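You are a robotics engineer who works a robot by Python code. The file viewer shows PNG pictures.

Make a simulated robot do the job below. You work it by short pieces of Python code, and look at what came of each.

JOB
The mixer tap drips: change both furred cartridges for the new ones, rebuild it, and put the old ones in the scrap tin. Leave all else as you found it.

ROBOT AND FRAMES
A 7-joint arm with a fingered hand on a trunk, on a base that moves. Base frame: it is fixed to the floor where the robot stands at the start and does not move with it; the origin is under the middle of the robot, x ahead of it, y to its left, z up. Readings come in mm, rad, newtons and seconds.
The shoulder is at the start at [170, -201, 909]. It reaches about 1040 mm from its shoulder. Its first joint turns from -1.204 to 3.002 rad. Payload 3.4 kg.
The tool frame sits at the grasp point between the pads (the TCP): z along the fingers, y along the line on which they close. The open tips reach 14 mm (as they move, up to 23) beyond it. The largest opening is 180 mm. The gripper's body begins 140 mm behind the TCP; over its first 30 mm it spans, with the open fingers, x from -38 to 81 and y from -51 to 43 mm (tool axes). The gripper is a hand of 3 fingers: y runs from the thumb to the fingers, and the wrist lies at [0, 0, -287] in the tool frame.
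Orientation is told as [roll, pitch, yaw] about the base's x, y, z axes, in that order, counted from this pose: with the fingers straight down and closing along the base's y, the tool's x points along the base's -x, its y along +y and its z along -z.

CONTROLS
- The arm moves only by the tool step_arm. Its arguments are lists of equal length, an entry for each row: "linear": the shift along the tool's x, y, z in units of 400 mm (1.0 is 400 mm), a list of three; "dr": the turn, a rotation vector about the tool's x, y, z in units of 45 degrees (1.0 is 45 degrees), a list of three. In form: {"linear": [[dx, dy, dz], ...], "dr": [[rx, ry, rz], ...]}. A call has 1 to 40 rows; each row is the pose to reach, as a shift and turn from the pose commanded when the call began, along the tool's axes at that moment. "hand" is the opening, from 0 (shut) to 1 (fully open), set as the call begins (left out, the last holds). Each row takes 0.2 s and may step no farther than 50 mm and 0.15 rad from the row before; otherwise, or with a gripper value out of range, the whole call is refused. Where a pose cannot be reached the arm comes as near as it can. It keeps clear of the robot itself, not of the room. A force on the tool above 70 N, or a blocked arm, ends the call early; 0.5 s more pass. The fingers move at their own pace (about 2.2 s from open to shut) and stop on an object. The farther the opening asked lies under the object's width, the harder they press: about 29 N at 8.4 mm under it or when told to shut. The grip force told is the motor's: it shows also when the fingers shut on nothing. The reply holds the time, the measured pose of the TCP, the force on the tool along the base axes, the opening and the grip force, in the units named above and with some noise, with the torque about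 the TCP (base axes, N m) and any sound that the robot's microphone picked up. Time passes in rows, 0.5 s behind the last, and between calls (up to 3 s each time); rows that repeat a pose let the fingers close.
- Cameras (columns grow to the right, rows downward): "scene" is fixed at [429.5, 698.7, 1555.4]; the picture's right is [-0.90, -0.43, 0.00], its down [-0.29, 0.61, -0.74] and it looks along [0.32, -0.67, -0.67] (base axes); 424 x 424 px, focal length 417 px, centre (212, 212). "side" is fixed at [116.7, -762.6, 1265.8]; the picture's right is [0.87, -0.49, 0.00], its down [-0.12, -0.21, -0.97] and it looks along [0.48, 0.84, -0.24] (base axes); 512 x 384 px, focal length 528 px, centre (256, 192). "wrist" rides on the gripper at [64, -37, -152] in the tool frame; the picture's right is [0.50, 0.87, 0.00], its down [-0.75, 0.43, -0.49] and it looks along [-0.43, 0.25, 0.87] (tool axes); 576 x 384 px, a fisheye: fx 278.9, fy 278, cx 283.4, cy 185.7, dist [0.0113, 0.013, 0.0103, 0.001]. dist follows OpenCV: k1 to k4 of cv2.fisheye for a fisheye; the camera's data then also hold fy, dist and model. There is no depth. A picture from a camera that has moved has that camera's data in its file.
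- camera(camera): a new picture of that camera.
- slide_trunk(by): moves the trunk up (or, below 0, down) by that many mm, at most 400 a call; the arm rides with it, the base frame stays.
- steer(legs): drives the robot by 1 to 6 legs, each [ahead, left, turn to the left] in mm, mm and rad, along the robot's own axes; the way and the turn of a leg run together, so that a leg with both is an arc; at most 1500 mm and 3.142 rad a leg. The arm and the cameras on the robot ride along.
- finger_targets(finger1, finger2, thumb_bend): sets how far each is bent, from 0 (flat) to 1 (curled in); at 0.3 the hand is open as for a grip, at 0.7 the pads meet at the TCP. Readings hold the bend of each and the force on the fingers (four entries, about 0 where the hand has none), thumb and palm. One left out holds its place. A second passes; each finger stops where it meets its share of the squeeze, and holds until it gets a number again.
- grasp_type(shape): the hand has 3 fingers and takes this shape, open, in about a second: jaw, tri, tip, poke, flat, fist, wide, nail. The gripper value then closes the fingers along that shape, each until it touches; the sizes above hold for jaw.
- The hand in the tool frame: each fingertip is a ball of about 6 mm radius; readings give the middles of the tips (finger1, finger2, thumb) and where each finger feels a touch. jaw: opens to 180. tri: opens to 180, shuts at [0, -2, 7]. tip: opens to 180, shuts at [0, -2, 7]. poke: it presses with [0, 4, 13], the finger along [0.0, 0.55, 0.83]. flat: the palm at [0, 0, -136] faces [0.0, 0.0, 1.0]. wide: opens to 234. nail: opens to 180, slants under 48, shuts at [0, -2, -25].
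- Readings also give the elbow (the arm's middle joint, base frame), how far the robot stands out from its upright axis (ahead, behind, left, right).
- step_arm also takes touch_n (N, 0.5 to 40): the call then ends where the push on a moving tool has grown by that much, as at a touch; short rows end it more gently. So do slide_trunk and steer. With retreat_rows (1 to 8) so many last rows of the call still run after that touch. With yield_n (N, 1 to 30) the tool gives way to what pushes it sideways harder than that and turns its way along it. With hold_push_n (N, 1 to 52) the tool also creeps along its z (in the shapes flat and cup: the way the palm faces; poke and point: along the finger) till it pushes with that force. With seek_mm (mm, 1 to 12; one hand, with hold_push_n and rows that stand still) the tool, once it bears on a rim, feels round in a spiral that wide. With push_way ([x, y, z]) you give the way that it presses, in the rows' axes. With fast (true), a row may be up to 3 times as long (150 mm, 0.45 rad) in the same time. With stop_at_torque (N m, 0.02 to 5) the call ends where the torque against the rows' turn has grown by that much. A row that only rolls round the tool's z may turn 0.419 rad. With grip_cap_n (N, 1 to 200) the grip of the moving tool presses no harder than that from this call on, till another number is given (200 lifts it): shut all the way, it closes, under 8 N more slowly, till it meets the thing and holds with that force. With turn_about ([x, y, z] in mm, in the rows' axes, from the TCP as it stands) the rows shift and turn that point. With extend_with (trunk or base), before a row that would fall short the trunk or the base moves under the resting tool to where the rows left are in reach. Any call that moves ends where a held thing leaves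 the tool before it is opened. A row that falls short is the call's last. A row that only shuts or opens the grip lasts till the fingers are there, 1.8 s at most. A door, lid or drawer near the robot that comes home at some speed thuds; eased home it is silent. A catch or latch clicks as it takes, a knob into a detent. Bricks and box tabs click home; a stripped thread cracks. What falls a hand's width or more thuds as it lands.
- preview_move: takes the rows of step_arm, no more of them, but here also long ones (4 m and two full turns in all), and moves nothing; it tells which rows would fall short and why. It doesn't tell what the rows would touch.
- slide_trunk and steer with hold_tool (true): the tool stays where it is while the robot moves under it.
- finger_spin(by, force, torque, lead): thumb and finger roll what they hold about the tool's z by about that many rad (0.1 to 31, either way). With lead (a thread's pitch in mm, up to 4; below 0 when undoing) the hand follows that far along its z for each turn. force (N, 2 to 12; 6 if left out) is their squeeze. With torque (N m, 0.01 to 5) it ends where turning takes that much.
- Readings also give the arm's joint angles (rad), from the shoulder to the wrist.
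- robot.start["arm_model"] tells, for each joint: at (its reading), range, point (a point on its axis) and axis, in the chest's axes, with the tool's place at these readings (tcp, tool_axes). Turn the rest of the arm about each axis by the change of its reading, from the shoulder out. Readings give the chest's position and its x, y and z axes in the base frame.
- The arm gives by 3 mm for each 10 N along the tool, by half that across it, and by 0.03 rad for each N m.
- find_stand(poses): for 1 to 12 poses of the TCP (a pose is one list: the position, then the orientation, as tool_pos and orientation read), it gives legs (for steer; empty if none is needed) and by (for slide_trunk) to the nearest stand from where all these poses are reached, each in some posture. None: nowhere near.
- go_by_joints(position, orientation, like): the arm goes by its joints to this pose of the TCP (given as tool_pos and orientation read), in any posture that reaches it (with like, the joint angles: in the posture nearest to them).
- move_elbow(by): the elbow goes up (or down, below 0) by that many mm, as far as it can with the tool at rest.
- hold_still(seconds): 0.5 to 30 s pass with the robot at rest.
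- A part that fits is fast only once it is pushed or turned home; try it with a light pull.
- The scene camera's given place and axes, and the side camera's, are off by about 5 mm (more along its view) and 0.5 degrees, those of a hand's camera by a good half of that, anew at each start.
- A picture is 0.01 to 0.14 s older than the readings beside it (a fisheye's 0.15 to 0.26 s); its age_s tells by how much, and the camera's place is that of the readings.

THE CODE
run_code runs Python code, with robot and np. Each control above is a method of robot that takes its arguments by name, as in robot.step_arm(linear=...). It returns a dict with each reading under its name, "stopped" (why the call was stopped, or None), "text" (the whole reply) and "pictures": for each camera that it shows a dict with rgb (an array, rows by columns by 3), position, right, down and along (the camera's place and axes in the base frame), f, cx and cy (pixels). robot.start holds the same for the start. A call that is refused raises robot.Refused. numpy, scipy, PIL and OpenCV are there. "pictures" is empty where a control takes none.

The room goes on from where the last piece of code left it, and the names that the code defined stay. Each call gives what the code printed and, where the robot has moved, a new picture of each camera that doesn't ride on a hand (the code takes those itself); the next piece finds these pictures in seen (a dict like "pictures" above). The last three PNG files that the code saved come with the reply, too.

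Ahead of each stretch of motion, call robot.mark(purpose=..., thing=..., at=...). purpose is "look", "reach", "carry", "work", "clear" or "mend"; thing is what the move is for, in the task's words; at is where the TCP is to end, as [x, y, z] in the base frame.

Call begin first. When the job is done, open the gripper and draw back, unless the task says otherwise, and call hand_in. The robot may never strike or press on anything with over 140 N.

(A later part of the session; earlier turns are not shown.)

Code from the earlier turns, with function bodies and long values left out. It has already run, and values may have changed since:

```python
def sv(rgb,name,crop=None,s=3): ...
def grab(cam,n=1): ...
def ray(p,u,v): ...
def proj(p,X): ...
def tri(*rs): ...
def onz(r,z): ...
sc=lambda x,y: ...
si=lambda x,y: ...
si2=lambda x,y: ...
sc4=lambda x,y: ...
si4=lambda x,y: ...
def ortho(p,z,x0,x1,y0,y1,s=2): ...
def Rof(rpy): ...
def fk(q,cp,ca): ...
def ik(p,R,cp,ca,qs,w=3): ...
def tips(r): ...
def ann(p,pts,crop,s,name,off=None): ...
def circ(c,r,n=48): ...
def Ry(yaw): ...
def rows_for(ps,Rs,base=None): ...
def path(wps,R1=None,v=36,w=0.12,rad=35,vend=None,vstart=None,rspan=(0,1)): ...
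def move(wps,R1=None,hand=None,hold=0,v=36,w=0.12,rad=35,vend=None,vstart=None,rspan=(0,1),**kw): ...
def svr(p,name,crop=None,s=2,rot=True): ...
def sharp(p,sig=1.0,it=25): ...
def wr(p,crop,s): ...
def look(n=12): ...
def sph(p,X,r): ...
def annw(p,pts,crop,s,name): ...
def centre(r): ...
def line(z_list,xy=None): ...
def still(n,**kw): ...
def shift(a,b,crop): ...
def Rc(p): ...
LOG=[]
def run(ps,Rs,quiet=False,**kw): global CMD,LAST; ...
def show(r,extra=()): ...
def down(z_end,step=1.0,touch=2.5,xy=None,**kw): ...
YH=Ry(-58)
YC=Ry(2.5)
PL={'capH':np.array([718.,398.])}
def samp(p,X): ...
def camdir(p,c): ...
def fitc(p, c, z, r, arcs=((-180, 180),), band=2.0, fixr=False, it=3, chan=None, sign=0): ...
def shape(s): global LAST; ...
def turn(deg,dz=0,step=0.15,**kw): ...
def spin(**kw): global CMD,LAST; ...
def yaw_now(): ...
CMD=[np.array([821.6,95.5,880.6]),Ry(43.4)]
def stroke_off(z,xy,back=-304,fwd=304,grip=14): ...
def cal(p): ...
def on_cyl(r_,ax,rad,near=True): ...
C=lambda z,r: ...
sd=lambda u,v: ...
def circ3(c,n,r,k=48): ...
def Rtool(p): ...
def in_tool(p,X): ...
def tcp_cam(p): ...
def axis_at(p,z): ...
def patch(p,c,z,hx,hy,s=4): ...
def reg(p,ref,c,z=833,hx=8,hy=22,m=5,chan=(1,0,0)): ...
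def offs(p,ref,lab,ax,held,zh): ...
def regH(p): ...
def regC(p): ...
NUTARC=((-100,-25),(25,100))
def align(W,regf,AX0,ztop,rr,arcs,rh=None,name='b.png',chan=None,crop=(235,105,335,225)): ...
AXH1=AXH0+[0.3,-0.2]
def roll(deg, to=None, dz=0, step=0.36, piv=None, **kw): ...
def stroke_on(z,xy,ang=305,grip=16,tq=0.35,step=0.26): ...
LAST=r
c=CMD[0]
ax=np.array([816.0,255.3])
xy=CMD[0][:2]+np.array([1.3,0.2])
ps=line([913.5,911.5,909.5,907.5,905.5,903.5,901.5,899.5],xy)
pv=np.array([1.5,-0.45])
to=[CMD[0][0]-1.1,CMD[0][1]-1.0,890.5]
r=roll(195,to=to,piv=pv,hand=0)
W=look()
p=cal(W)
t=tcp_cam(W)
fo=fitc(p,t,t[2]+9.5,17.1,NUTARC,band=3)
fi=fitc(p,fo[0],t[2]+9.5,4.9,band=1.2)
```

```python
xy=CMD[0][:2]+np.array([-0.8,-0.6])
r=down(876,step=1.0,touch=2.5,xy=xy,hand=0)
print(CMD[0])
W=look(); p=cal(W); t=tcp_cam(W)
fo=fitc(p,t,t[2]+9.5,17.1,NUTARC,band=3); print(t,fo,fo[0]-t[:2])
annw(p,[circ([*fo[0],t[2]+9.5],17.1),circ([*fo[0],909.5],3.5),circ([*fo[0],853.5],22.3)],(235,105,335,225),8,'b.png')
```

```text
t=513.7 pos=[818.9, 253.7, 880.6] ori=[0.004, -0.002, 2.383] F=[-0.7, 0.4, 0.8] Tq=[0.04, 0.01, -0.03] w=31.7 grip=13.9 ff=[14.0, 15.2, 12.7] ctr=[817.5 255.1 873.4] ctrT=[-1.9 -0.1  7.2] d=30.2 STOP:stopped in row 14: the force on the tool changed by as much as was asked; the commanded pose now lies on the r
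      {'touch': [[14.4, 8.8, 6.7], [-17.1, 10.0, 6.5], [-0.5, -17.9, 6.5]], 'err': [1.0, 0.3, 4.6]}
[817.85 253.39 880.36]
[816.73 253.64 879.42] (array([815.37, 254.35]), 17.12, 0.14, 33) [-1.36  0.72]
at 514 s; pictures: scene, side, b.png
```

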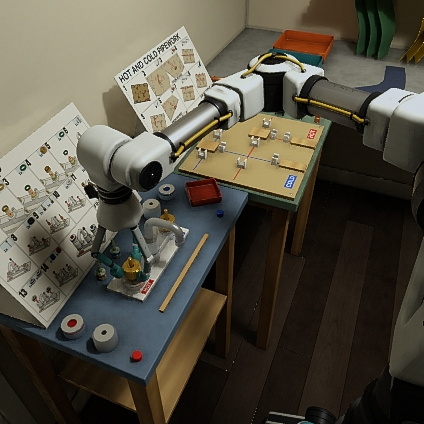

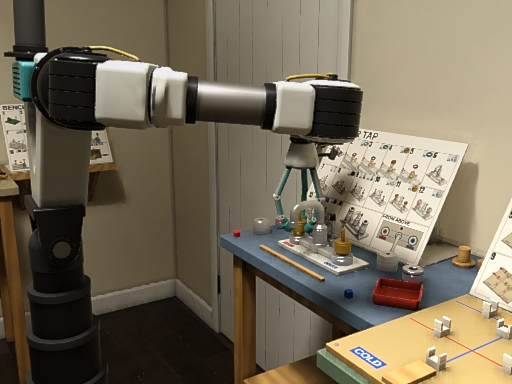

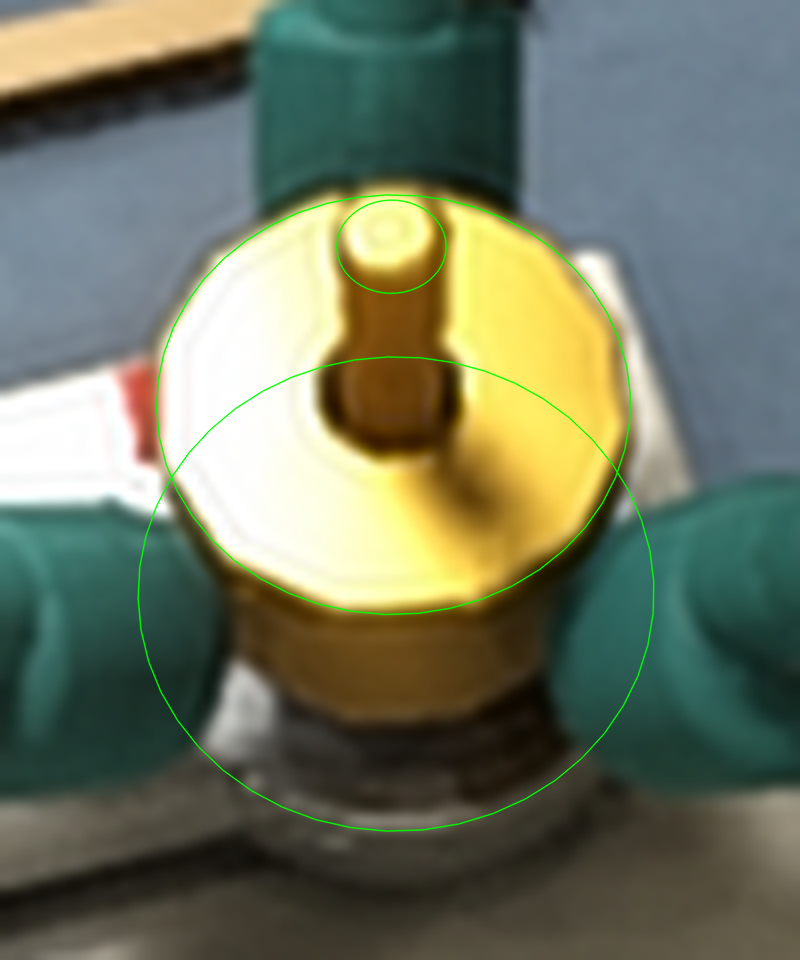

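```python
robot.mark(purpose="work",thing="hot nut",at=[816.5,254.5,877])
r=roll(-310,piv=np.array([-1.4,0.6]),step=0.24,hand=0,hold_push_n=3.5,stop_at_torque=0.35)
print(CMD[0],yaw_now(),r['elbow'],r['joint angles'])
W=look(); p=cal(W); t=tcp_cam(W)
fo=fitc(p,t,t[2]+9.5,17.1,NUTARC,band=3); print(t,fo,fo[0]-t[:2])
annw(p,[circ([*fo[0],t[2]+9.5],17.1),circ([*fo[0],909.5],3.5),circ([*fo[0],853.5],22.3)],(235,105,335,225),8,'b.png')
```

```text
t=519.3 pos=[819.1, 256.2, 878.0] ori=[0.004, -0.003, -3.025] F=[0.8, 0.5, 2.5] Tq=[0.05, 0.02, -0.02] w=31.9 grip=13.9 ff=[13.5, 14.7, 13.4] ctr=[817.2 256.  870.8] ctrT=[-1.9 -0.1  7.2] d=30.2 STOP:
      {'touch': [[14.4, 9.0, 7.0], [-17.1, 9.8, 6.8], [0.2, -16.8, 6.4]], 'err': [1.3, 1.5, -2.4]}
[817.81 254.68 877.25] -173.0 [628.2, -44.2, 1084.6] [1.199, 0.463, -1.196, 1.861, 1.246, -1.843, 2.747]
[815.57 255.35 878.33] (array([814.02, 254.41]), 17.05, 0.13, 38) [-1.55 -0.95]
at 519 s; pictures: scene, side, b.png
```

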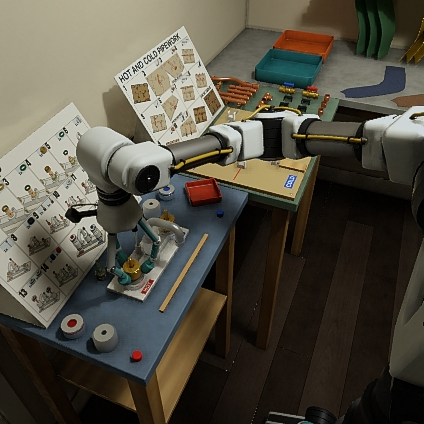

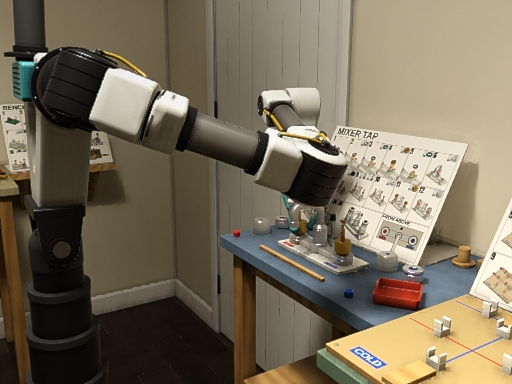

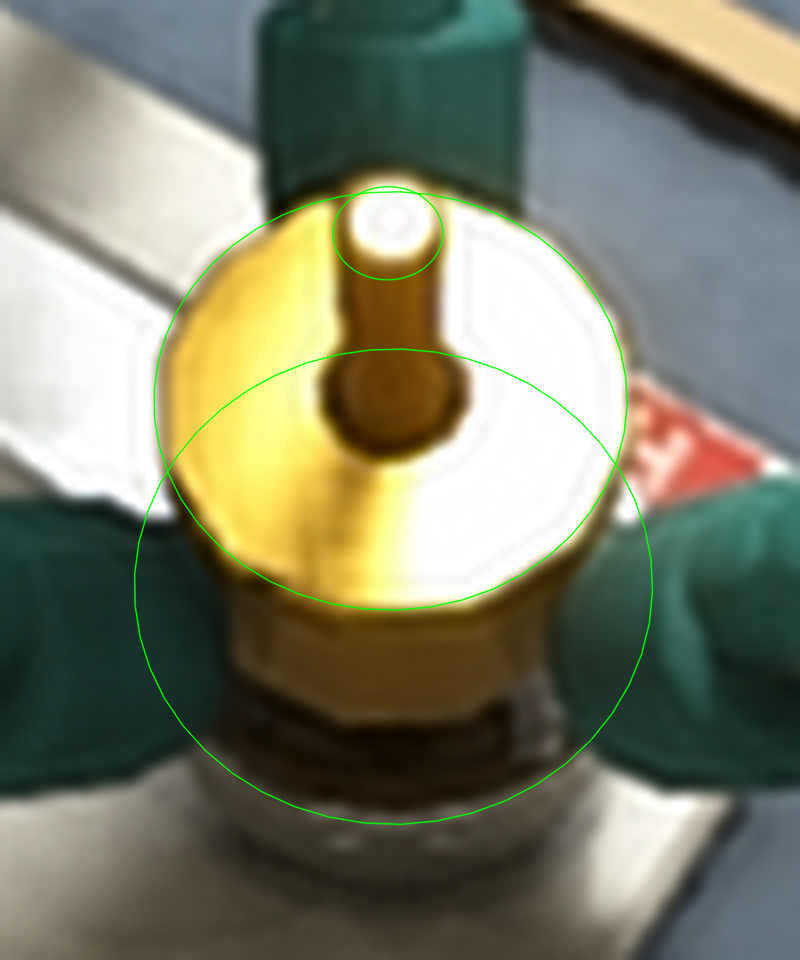

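```python
AH=np.array([816.8,254.8])
r=stroke_on(878.0,AH,ang=305,grip=16,tq=0.35)
print(CMD[0],yaw_now(),r['elbow'],r['joint angles'])
for q in LOG[-4:]: print(q['t'],q['tool_pos'],q['ft_force'],q['torque'],q['width'],q['elbow'][2],q['stopped'])
W=look(); p=cal(W); t=tcp_cam(W)
fo=fitc(p,t,t[2]+8,17.1,NUTARC,band=3); print(t,fo,fo[0]-t[:2])
annw(p,[circ([*fo[0],t[2]+8],17.1),circ([*fo[0],909.5],3.5),circ([*fo[0],853.5],22.3)],(235,105,335,225),8,'b.png')
```

```text
t=531.4 pos=[816.8, 255.9, 875.5] ori=[0.003, -0.002, -3.028] F=[-1.8, -0.1, 2.5] Tq=[-0.03, 0.04, 0.02] w=33.5 grip=16.0 ff=[15.5, 16.3, 15.0] ctr=[816.4 254.3 868.6] ctrT=[-0.6  1.5  6.9] d=31.0 STOP:
      {'touch': [[16.1, 9.3, 5.5], [-16.0, 8.9, 7.5], [-0.1, -17.3, 5.9]], 'err': [-0.9, 0.8, -2.9]}
[817.75 255.08 874.75] -173.0 [619.9, -33.9, 1056.0] [1.112, 0.424, -1.093, 1.857, 1.173, -1.922, 2.716]
520.5 [818.3, 256.1, 877.0] [0.2, 0.4, 0.6] [0.01, 0.01, -0.01] 44.4 1086.2 None
524.4 [818.2, 254.8, 878.4] [0.4, 0.3, 0.3] [0.04, 0.01, 0.02] 43.9 1171.6 None
526.3 [818.6, 255.6, 878.9] [0.4, -0.3, 0.1] [-0.02, 0.01, 0.0] 32.5 1170.1 None
531.4 [816.8, 255.9, 875.5] [-1.8, -0.1, 2.5] [-0.03, 0.04, 0.02] 33.5 1056.0 None
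[815.15 254.83 875.67] (array([813.89, 252.76]), 17.44, 0.1, 38) [-1.25 -2.07]
at 531 s; pictures: scene, side, b.png
```

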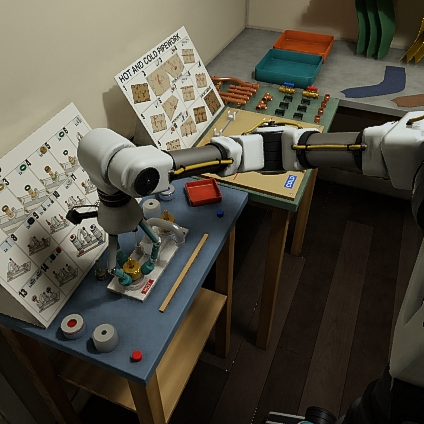

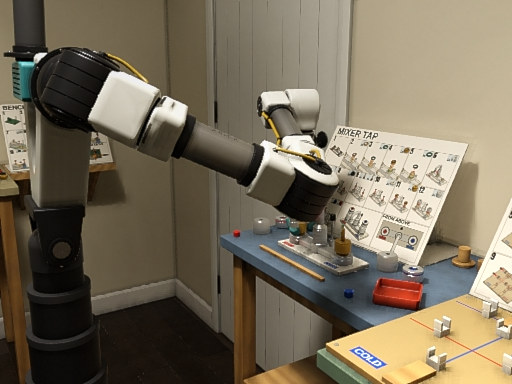

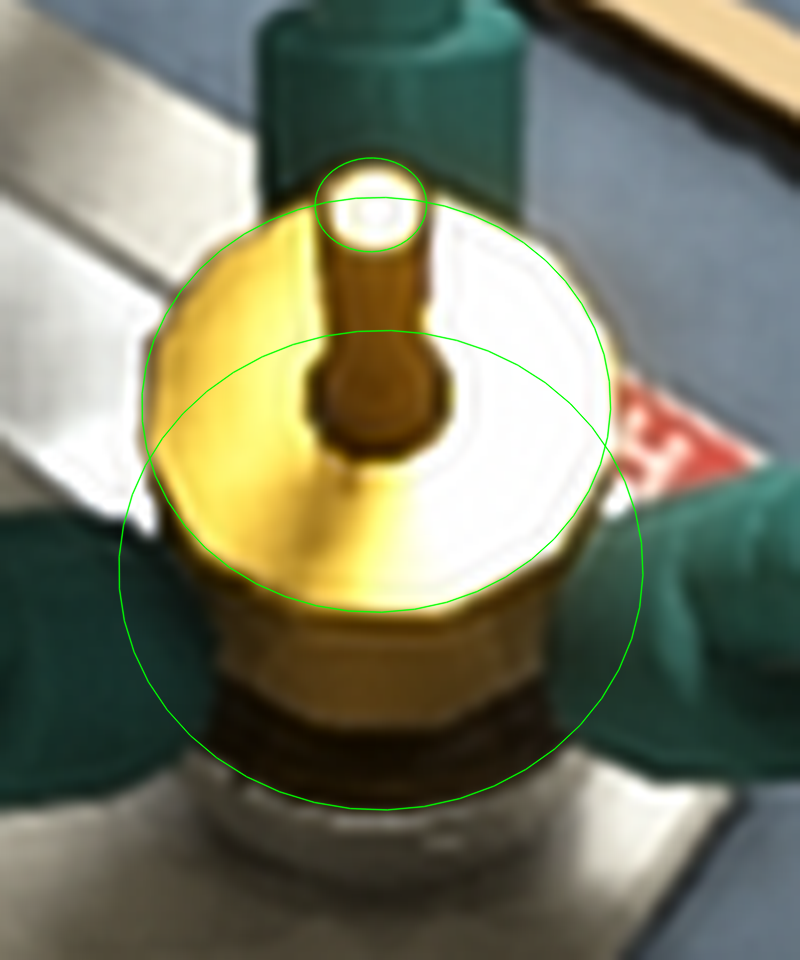

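```python
r=stroke_on(877.5,AH+[-0.5,-0.3],ang=305,grip=16,tq=0.3,step=0.24)
print(CMD[0],yaw_now(),r['elbow'],r['joint angles'])
for q in LOG[-4:]: print(q['t'],q['tool_pos'],q['ft_force'],q['torque'],q['width'],q['elbow'][2],q['stopped'])
W=look(); p=cal(W); t=tcp_cam(W)
fo=fitc(p,t,t[2]+8,17.1,NUTARC,band=3); print(t,fo,fo[0]-t[:2])
annw(p,[circ([*fo[0],t[2]+8],17.1),circ([*fo[0],909.5],3.5),circ([*fo[0],853.5],22.3)],(235,105,335,225),8,'b.png')
```

```text
t=543.7 pos=[815.6, 255.6, 875.5] ori=[-0.001, -0.003, -3.031] F=[-0.2, -1.6, 2.7] Tq=[-0.01, -0.03, 0.07] w=34.4 grip=16.0 ff=[16.7, 15.7, 14.8] ctr=[816.9 255.5 869.3] ctrT=[1.3 0.2 6.2] d=30.6 STOP:
      {'touch': [[15.5, 9.8, 5.7], [-13.3, 8.5, 6.1], [0.6, -18.1, 6.3]], 'err': [0.2, 0.3, -2.1]}
[815.37 255.29 874.69] -173.0 [620.7, -37.1, 1059.0] [1.117, 0.435, -1.105, 1.864, 1.183, -1.909, 2.724]
532.8 [818.3, 254.5, 873.5] [-0.1, 0.7, 0.2] [0.0, 0.0, 0.0] 43.7 1056.0 None
536.7 [814.5, 255.8, 877.9] [-0.6, 0.3, 0.4] [0.04, 0.0, 0.02] 43.6 1176.7 None
538.2 [814.8, 255.9, 877.6] [0.3, 0.2, -1.0] [-0.02, 0.04, -0.03] 33.6 1176.7 None
543.7 [815.6, 255.6, 875.5] [-0.2, -1.6, 2.7] [-0.01, -0.03, 0.07] 34.4 1059.0 None
[813.19 253.53 876.24] (array([813.8, 252.8]), 17.33, 0.13, 37) [ 0.62 -0.73]
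at 544 s; pictures: scene, side, b.png
```

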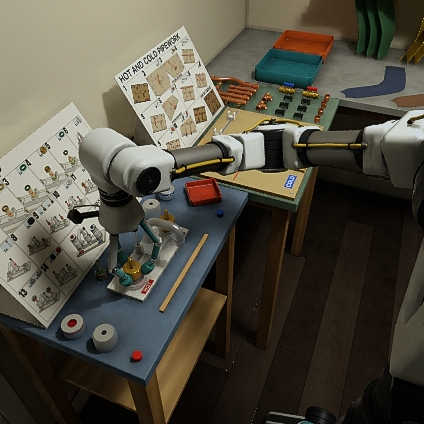

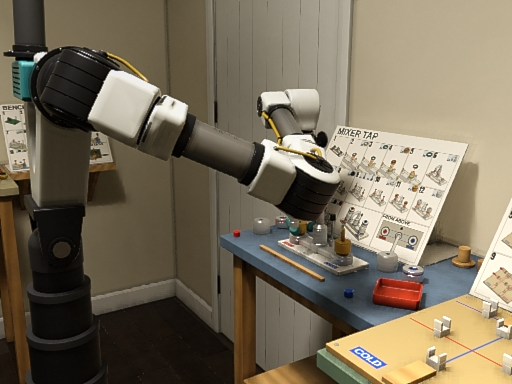

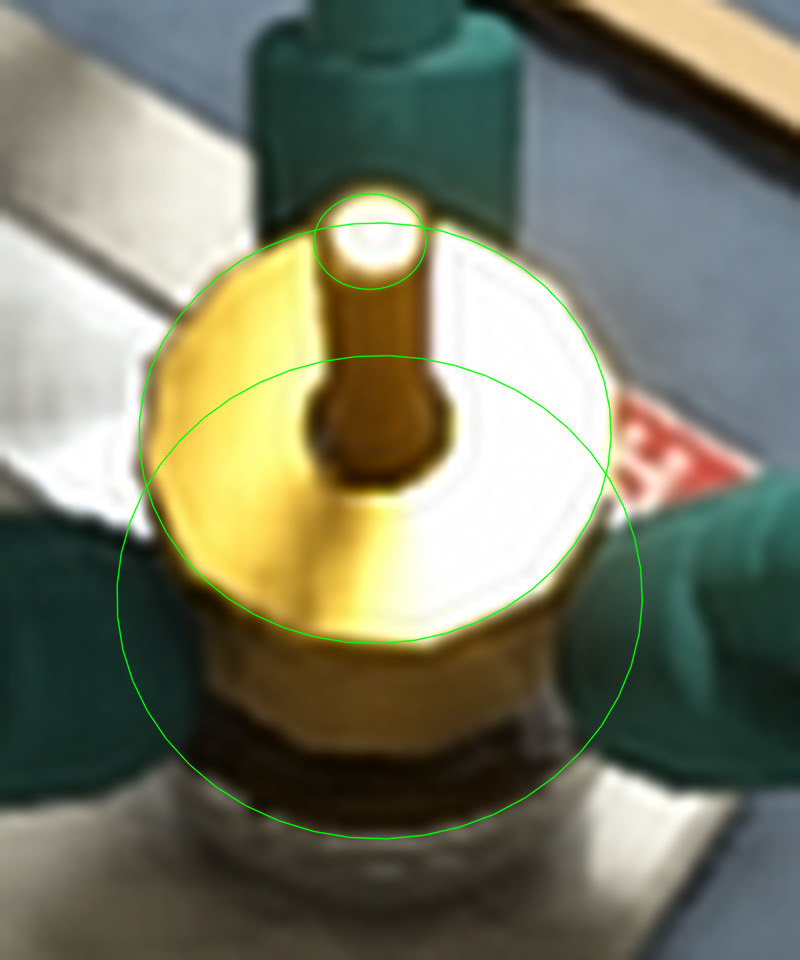

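```python
r=stroke_on(877.5,AH+[-0.3,-0.2],ang=305,grip=20,tq=0.3,step=0.16)
print(CMD[0],yaw_now(),r['elbow'],r['joint angles'])
for q in LOG[-4:]: print(q['t'],q['tool_pos'],q['ft_force'],q['torque'],q['width'],q['elbow'][2],q['stopped'])
W=look(); p=cal(W); t=tcp_cam(W)
fo=fitc(p,t,t[2]+8,17.1,NUTARC,band=3); print(t,fo,fo[0]-t[:2])
annw(p,[circ([*fo[0],t[2]+8],17.1),circ([*fo[0],909.5],3.5),circ([*fo[0],853.5],22.3)],(235,105,335,225),8,'b.png')
```

```text
t=557.0 pos=[816.7, 254.4, 875.7] ori=[-0.001, 0.006, -1.716] F=[3.7, -0.7, 1.6] Tq=[0.04, -0.09, 0.38] w=33.0 grip=20.2 ff=[19.6, 21.9, 18.9] ctr=[816.7 254.  868.9] ctrT=[-0.5  0.   6.8] d=30.1 STOP:stopped in row 28: the torque grew by the amount asked; the commanded pose is now the measured one
      {'touch': [[16.1, 7.4, 7.6], [-14.7, 9.9, 7.1], [0.4, -17.7, 5.8]], 'err': [0.2, 0.3, -2.0]}
[816.45 254.14 875.22] -98.31955764444925 [627.7, -54.3, 1091.8] [1.216, 0.482, -1.227, 1.873, 1.264, -1.806, 1.449]
545.2 [815.0, 255.3, 874.5] [0.1, 0.3, 0.8] [0.04, -0.01, -0.01] 43.8 1057.4 None
549.1 [816.3, 253.2, 879.0] [-0.4, -0.7, -0.2] [-0.01, 0.02, 0.01] 42.9 1171.8 None
550.4 [816.5, 254.2, 877.1] [2.4, 1.6, -0.1] [0.0, 0.03, -0.01] 33.0 1173.6 None
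557.0 [816.7, 254.4, 875.7] [3.7, -0.7, 1.6] [0.04, -0.09, 0.38] 33.0 1091.8 stopped in row 28: the torque grew by the amount asked; the commanded pose is now the measured one
[816.44 254.39 875.56] (array([816.85, 254.48]), 17.04, 0.15, 38) [0.41 0.09]
at 557 s; pictures: scene, side, b.png
```

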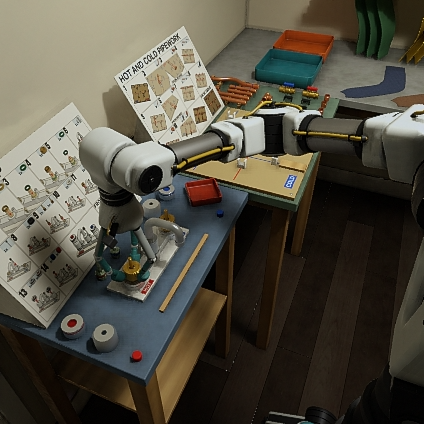

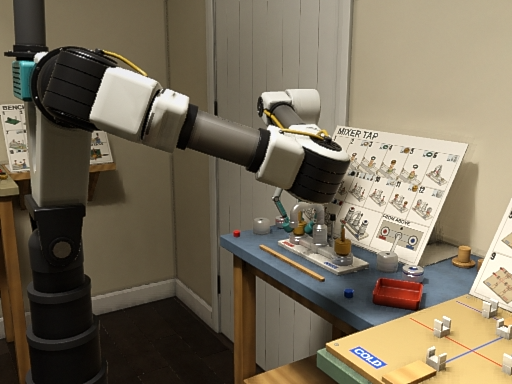

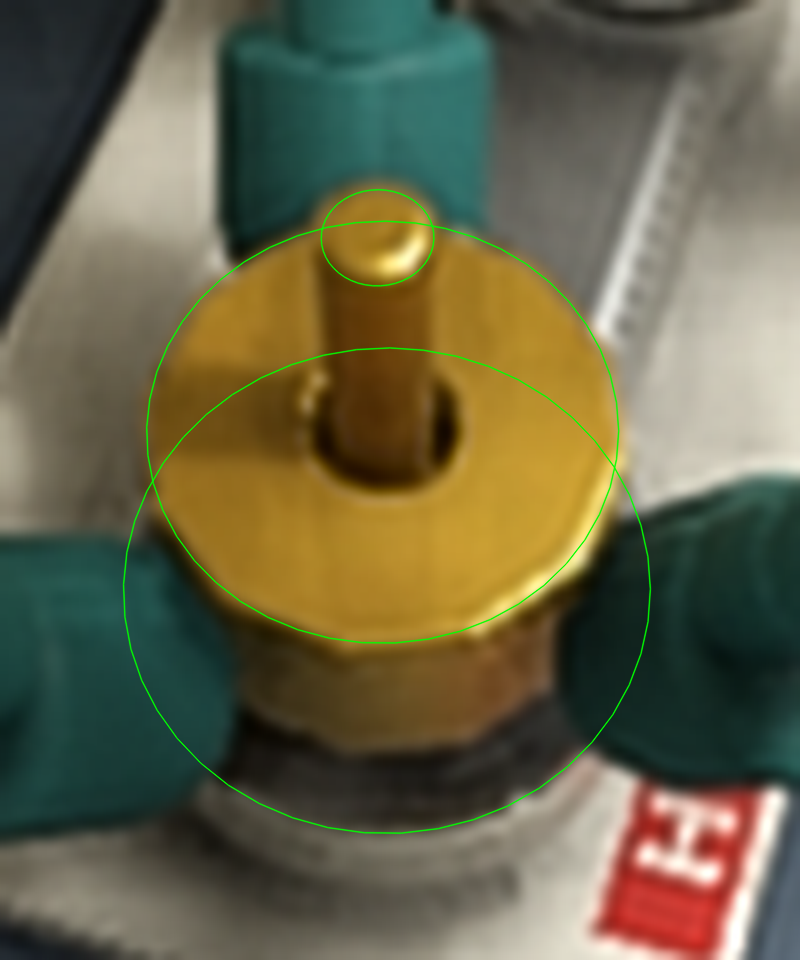

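```python
CMD[0]=np.array([816.6,254.4,875.5])
robot.mark(purpose="clear",thing="hot nut",at=[817,255,935])
r=still(2,hand=44/180,quiet=True)
r=move([[816.6,254.6,925]],CMD[1],hand=44/180,vstart=10,quiet=True)
n=PL['shrH_cmd'][:2]+[2,-1.5]
robot.mark(purpose="reach",thing="hot shroud",at=[float(n[0]),float(n[1]),848.5])
r=move([[816.6,262,950],[n[0],n[1],950],[n[0],n[1],884]],YH,hand=58/180,rspan=(0.1,0.7),vend=12,rad=40)
W=look(); p=cal(W); t=tcp_cam(W)
fo=fitc(p,t,857.5,22,NUTARC,band=5); fi=fitc(p,fo[0],857.5,5,band=1.5); print(t,fo,fi,fo[0]-t[:2],fi[0]-t[:2],CMD[0],r['elbow'])
annw(p,[circ([*fo[0],857.5],22),circ([*fi[0],857.5],5),circ([*t[:2],857.5],1)],(200,90,380,260),5,'a.png')
```

```text
t=562.3 pos=[791.8, 397.0, 882.5] ori=[-0.003, -0.003, -1.021] F=[-0.3, 0.6, 0.1] Tq=[0.01, 0.0, 0.02] w=57.8 grip=0.1 ff=[0.0, 0.0, 0.0] ctr=[791.9 396.6 876. ] ctrT=[-0.3 -0.1  6.5] d=58.1 STOP:
      {'err': [-0.0, 0.0, -1.5]}
[791.39 397.33 883.21] (array([790.73, 397.51]), 19.7, 0.14, 36) (array([790.6 , 395.95]), 4.37, 0.09, 90) [-0.67  0.18] [-0.79 -1.38] [791.82 396.98 883.48] [673.4, 53.3, 1146.9]
at 562 s; pictures: scene, side, a.png
```

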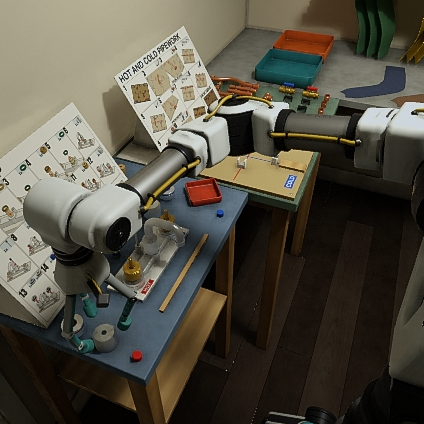

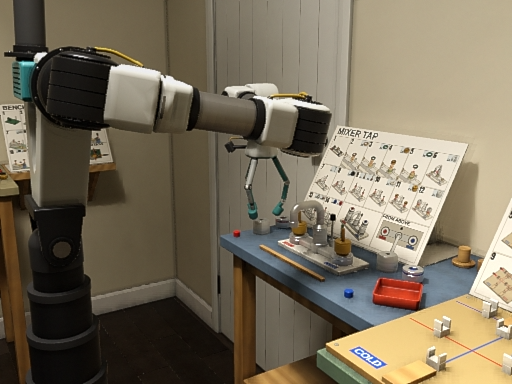

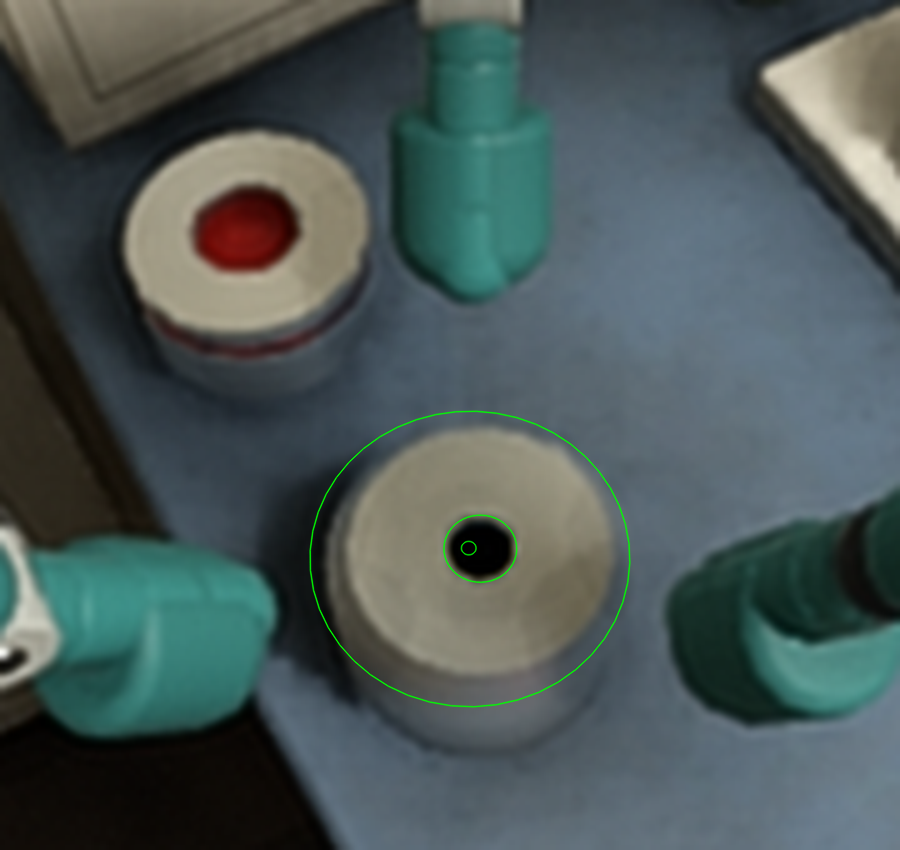

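```python
tgt=CMD[0][:2]+np.array([-1.3,-1.1])
r=move([[*tgt,872],[*tgt,848.5]],YH,hand=58/180,v=16,vend=6,rad=8)
r=still(3,hand=0,grip_cap_n=16)
W=look(); p=cal(W); t=tcp_cam(W)
fi=fitc(p,t,857.5,4.5,band=3); fo=fitc(p,fi[0],857.5,18.5,band=1.5);  print(t,fo,fi,fo[0]-t[:2],fi[0]-t[:2],CMD[0])
annw(p,[circ([*fo[0],857.5],fo[1]),circ([*fi[0],857.5],fi[1]),circ([*t[:2],857.5],1)],(200,90,380,260),5,'a.png'); WshH2=W
```

```text
t=563.5 pos=[791.5, 396.2, 848.2] ori=[-0.003, -0.003, -1.021] F=[-1.2, -0.5, -0.8] Tq=[0.01, -0.05, -0.01] w=57.8 grip=0.1 ff=[0.0, 0.1, 0.1] ctr=[791.6 395.8 841.7] ctrT=[-0.3 -0.1  6.5] d=58.1 STOP:
      {'err': [1.0, 0.3, -0.3]}
t=565.3 pos=[791.6, 396.0, 846.1] ori=[-0.003, -0.003, -1.021] F=[-0.14, -0.09, -0.02] Tq=[-0.01, -0.02, -0.05] w=41.0 grip=15.6 ff=[13.0, 15.5, 15.8] ctr=[793.6 394.5 839.8] ctrT=[-2.3  1.   6.3] d=39.1 STOP:
      {'touch': [[17.9, 11.6, 6.4], [-21.3, 13.0, 6.5], [-1.0, -21.3, 6.5]], 'err': [0.7, 0.0, -2.3]}
[791.32 396.26 848.14] (array([793.94, 395.17]), 18.42, 0.09, 87) (array([793.9 , 395.12]), 4.64, 0.04, 90) [ 2.62 -1.09] [ 2.57 -1.14] [791.12 396.   847.59]
at 565 s; pictures: scene, side, a.png
```

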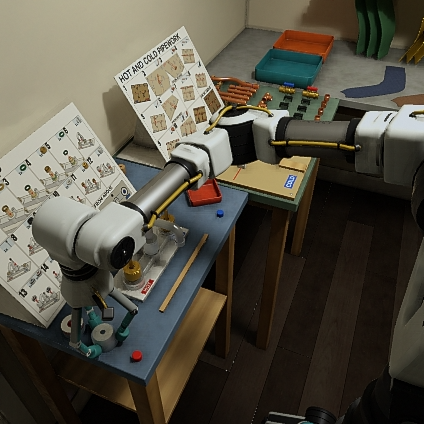

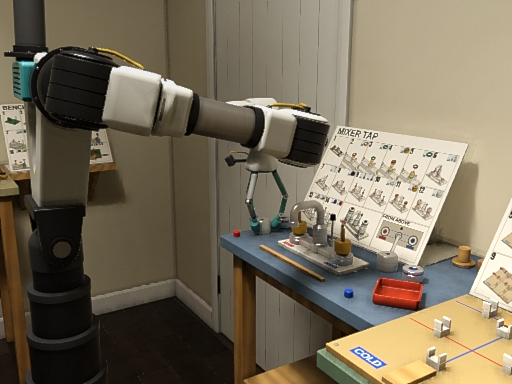

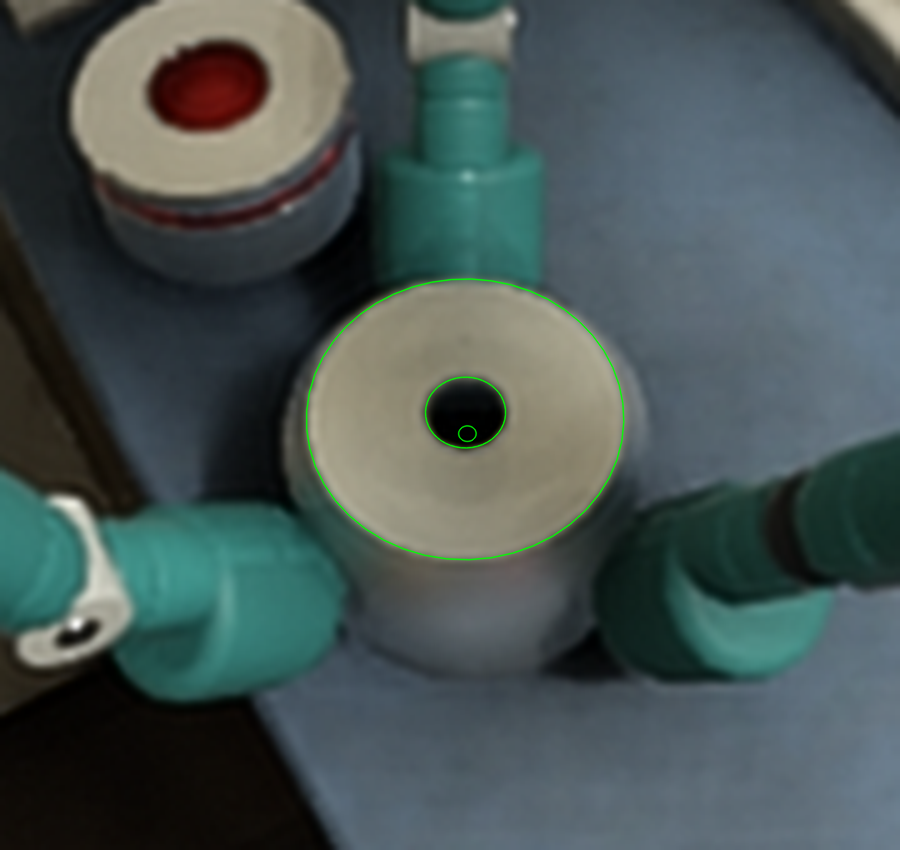

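```python
robot.mark(purpose="carry",thing="hot shroud",at=[814,255.6,881])
c=CMD[0]; ax=np.array([814.0,255.6])
r=move([[c[0],c[1],960],[*ax,960],[*ax,917]],YH,hand=0,vstart=8,vend=6,rad=18)
W=look(); mv=align(W,regH,AXH1,9.6,18.45,((-180,180),),4.6); print(CMD[0])
```

```text
t=568.2 pos=[815.5, 255.9, 918.2] ori=[-0.003, -0.003, -1.021] F=[0.2, -0.4, -1.3] Tq=[-0.01, -0.02, 0.04] w=40.5 grip=15.6 ff=[13.0, 15.7, 15.7] ctr=[817.5 253.9 912.3] ctrT=[-2.8  0.6  5.9] d=38.5 STOP:
      {'touch': [[17.0, 10.5, 6.2], [-22.5, 11.9, 7.2], [-1.0, -21.2, 5.2]], 'err': [1.5, 0.3, 1.2]}
tcp [814.18 255.01 919.61] held (array([817.01, 253.07]), 18.29, 0.08, 90) (array([816.75, 253.1 ]), 4.9, 0.1, 88) label [0. 0.] 0.96 axis [816.4 253.9] MOVE [-0.61  0.83]
[814.52 255.7  917.42]
at 568 s; pictures: scene, side, b.png
```

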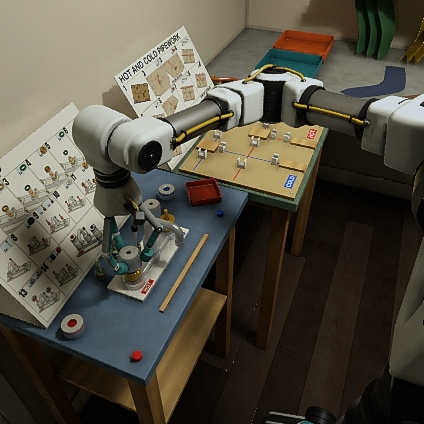

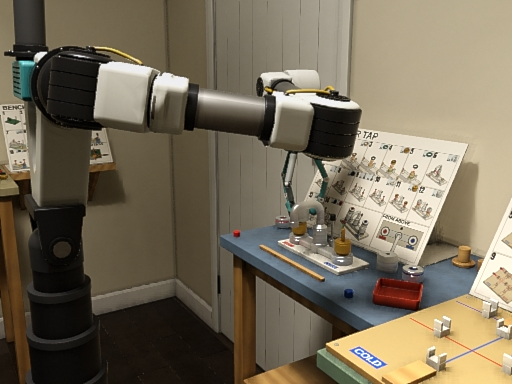

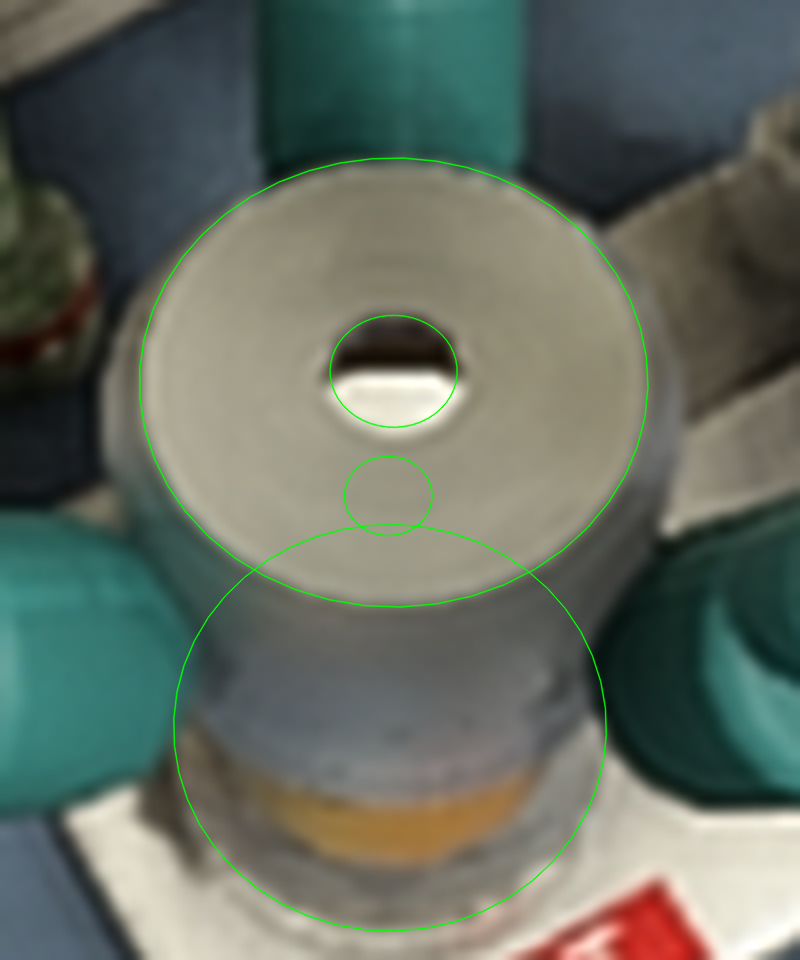

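```python
xy=CMD[0][:2]+np.array([-0.6,0.5])
zs=list(np.arange(915.5,886,-2.0))+list(np.arange(886,877.5,-1.0))
ps=line(zs,xy)
r=run(ps,[YH]*len(ps),hand=0,touch_n=3.5)
W=look(); mv=align(W,regH,AXH1,9.6,18.45,((-180,180),),4.6); print(CMD[0])
```

```text
t=570.1 pos=[814.0, 256.3, 911.1] ori=[-0.001, -0.003, -1.021] F=[0.9, -0.4, -0.4] Tq=[-0.02, -0.01, 0.02] w=41.1 grip=16.2 ff=[12.4, 16.6, 15.3] ctr=[815.6 254.  905.1] ctrT=[-2.8  0.1  6. ] d=39.0 STOP:stopped in row 7: the force on the tool changed by as much as was asked; the commanded pose now lies on the ro
      {'touch': [[17.6, 11.3, 8.1], [-22.2, 12.0, 6.7], [-1.1, -20.3, 5.9]], 'err': [0.1, 0.1, 33.1]}
tcp [811.62 256.07 909.81] held (array([814.13, 254.26]), 18.37, 0.08, 86) (array([814.07, 254.22]), 4.8, 0.09, 86) label [-0.75  0.5 ] 0.96 axis [815.65 254.4 ] MOVE [1.52 0.14]
[813.92 256.2  911.22]
at 570 s; pictures: scene, side, b.png
```

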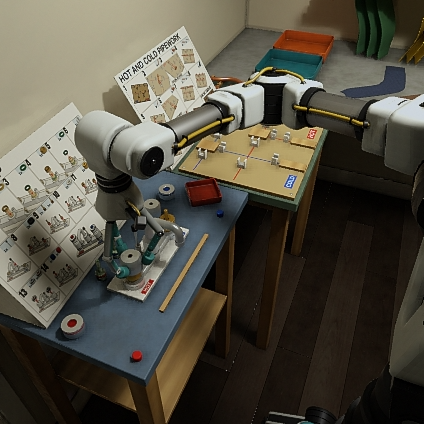

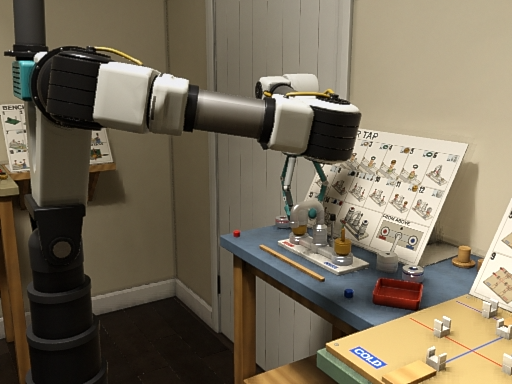

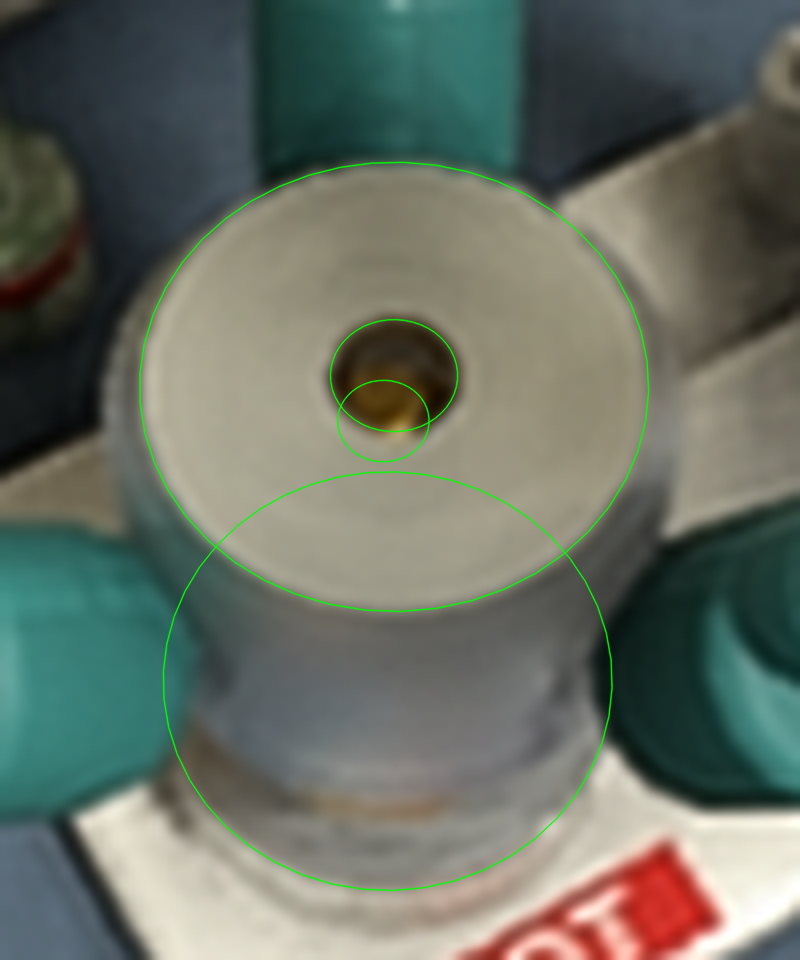

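```python
xy=CMD[0][:2]+np.array([1.8,0.0])
zs=[912,911.5,910.5,909]+list(np.arange(907.5,886,-1.8))+list(np.arange(886,877.5,-1.0))
ps=line(zs,xy)
r=run(ps,[YH]*len(ps),hand=0,touch_n=3.5)
W=look(); mv=align(W,regH,AXH1,9.6,18.45,((-180,180),),4.6); print(CMD[0])
```

```text
t=575.6 pos=[815.1, 257.0, 879.2] ori=[-0.003, -0.003, -1.021] F=[0.3, 0.2, -0.8] Tq=[-0.01, -0.03, 0.01] w=41.4 grip=16.5 ff=[11.4, 17.4, 15.9] ctr=[816.8 254.6 872.6] ctrT=[-2.9  0.2  6.6] d=39.2 STOP:stopped in row 25: the force on the tool changed by as much as was asked; the commanded pose now lies on the r
      {'touch': [[17.0, 10.5, 6.6], [-21.9, 11.2, 6.5], [-0.8, -20.9, 5.5]], 'err': [-0.6, 0.8, 1.2]}
tcp [813.78 256.64 878.7 ] held (array([816.29, 254.76]), 18.5, 0.09, 88) (array([816.26, 254.7 ]), 4.88, 0.11, 77) label [0.5 1. ] 0.95 axis [816.9 254.9] MOVE [0.61 0.14]
[815.72 256.2  879.44]
at 576 s; pictures: scene, side, b.png
```

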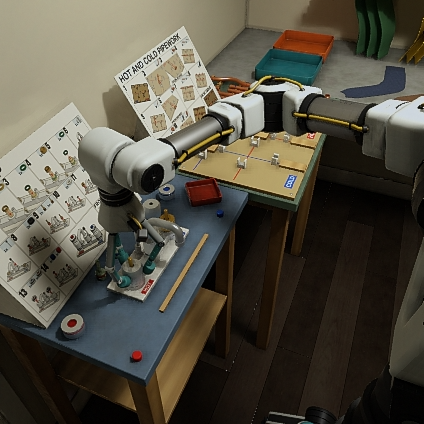

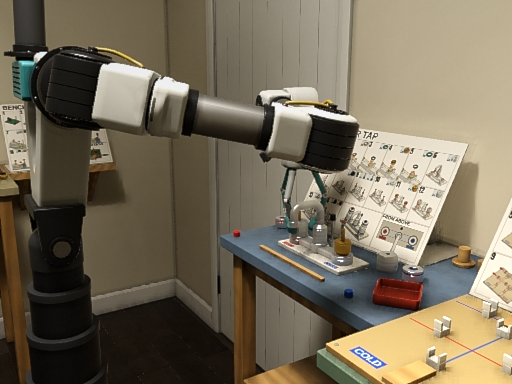

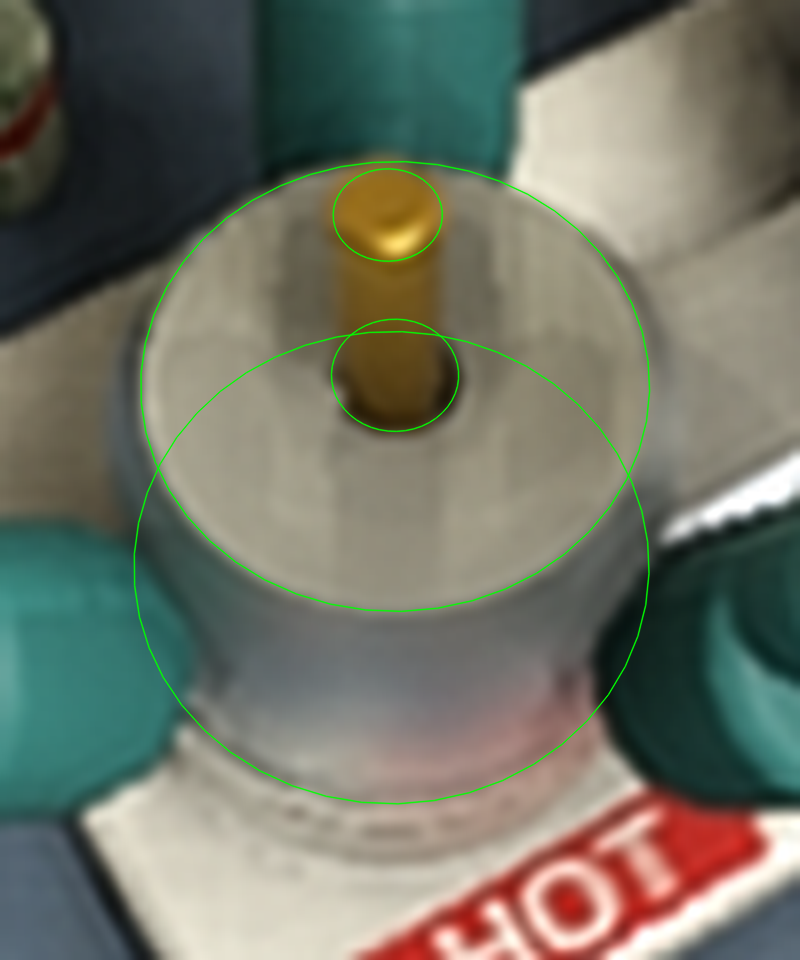

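```python
robot.mark(purpose="clear",thing="hot shroud",at=[815.5,256,940])
r=still(2,hand=56/180,quiet=True)
c=CMD[0].copy(); n=PL['shrC_cmd'][:2]+[1,-1.5]
robot.mark(purpose="reach",thing="cold shroud",at=[float(n[0]),float(n[1]),847.5])
r=move([[c[0],c[1],997],[n[0]-15,n[1]+10,997],[n[0],n[1],935],[n[0],n[1],884]],YC,hand=56/180,rspan=(0.25,0.7),vstart=12,vend=12,rad=45)
W=look(); p=cal(W); t=tcp_cam(W)
fi=fitc(p,t,857.5,4.5,band=4); fo=fitc(p,fi[0],857.5,18.4,band=1.5);  print(t,fo,fi,fo[0]-t[:2],fi[0]-t[:2],CMD[0],r['elbow'])
annw(p,[circ([*fo[0],857.5],fo[1]),circ([*fi[0],857.5],fi[1]),circ([*t[:2],857.5],1)],(200,90,380,260),5,'a.png')
```

```text
t=581.7 pos=[897.9, 36.3, 886.3] ori=[-0.004, 0.006, 0.032] F=[-0.3, -0.4, 0.5] Tq=[-0.02, -0.02, 0.02] w=57.5 grip=0.0 ff=[0.0, 0.0, 0.0] ctr=[899.3  36.5 879.6] ctrT=[-1.5  0.2  6.7] d=56.8 STOP:
      {'err': [-3.4, -2.6, 2.3]}
[896.21  37.38 886.23] (array([900.79,  38.17]), 18.09, 0.1, 77) (array([900.4 ,  38.04]), 4.33, 0.13, 90) [4.58 0.8 ] [4.19 0.67] [900.14  37.96 884.8 ] [580.4, -154.9, 1171.5]
at 582 s; pictures: scene, side, a.png
```

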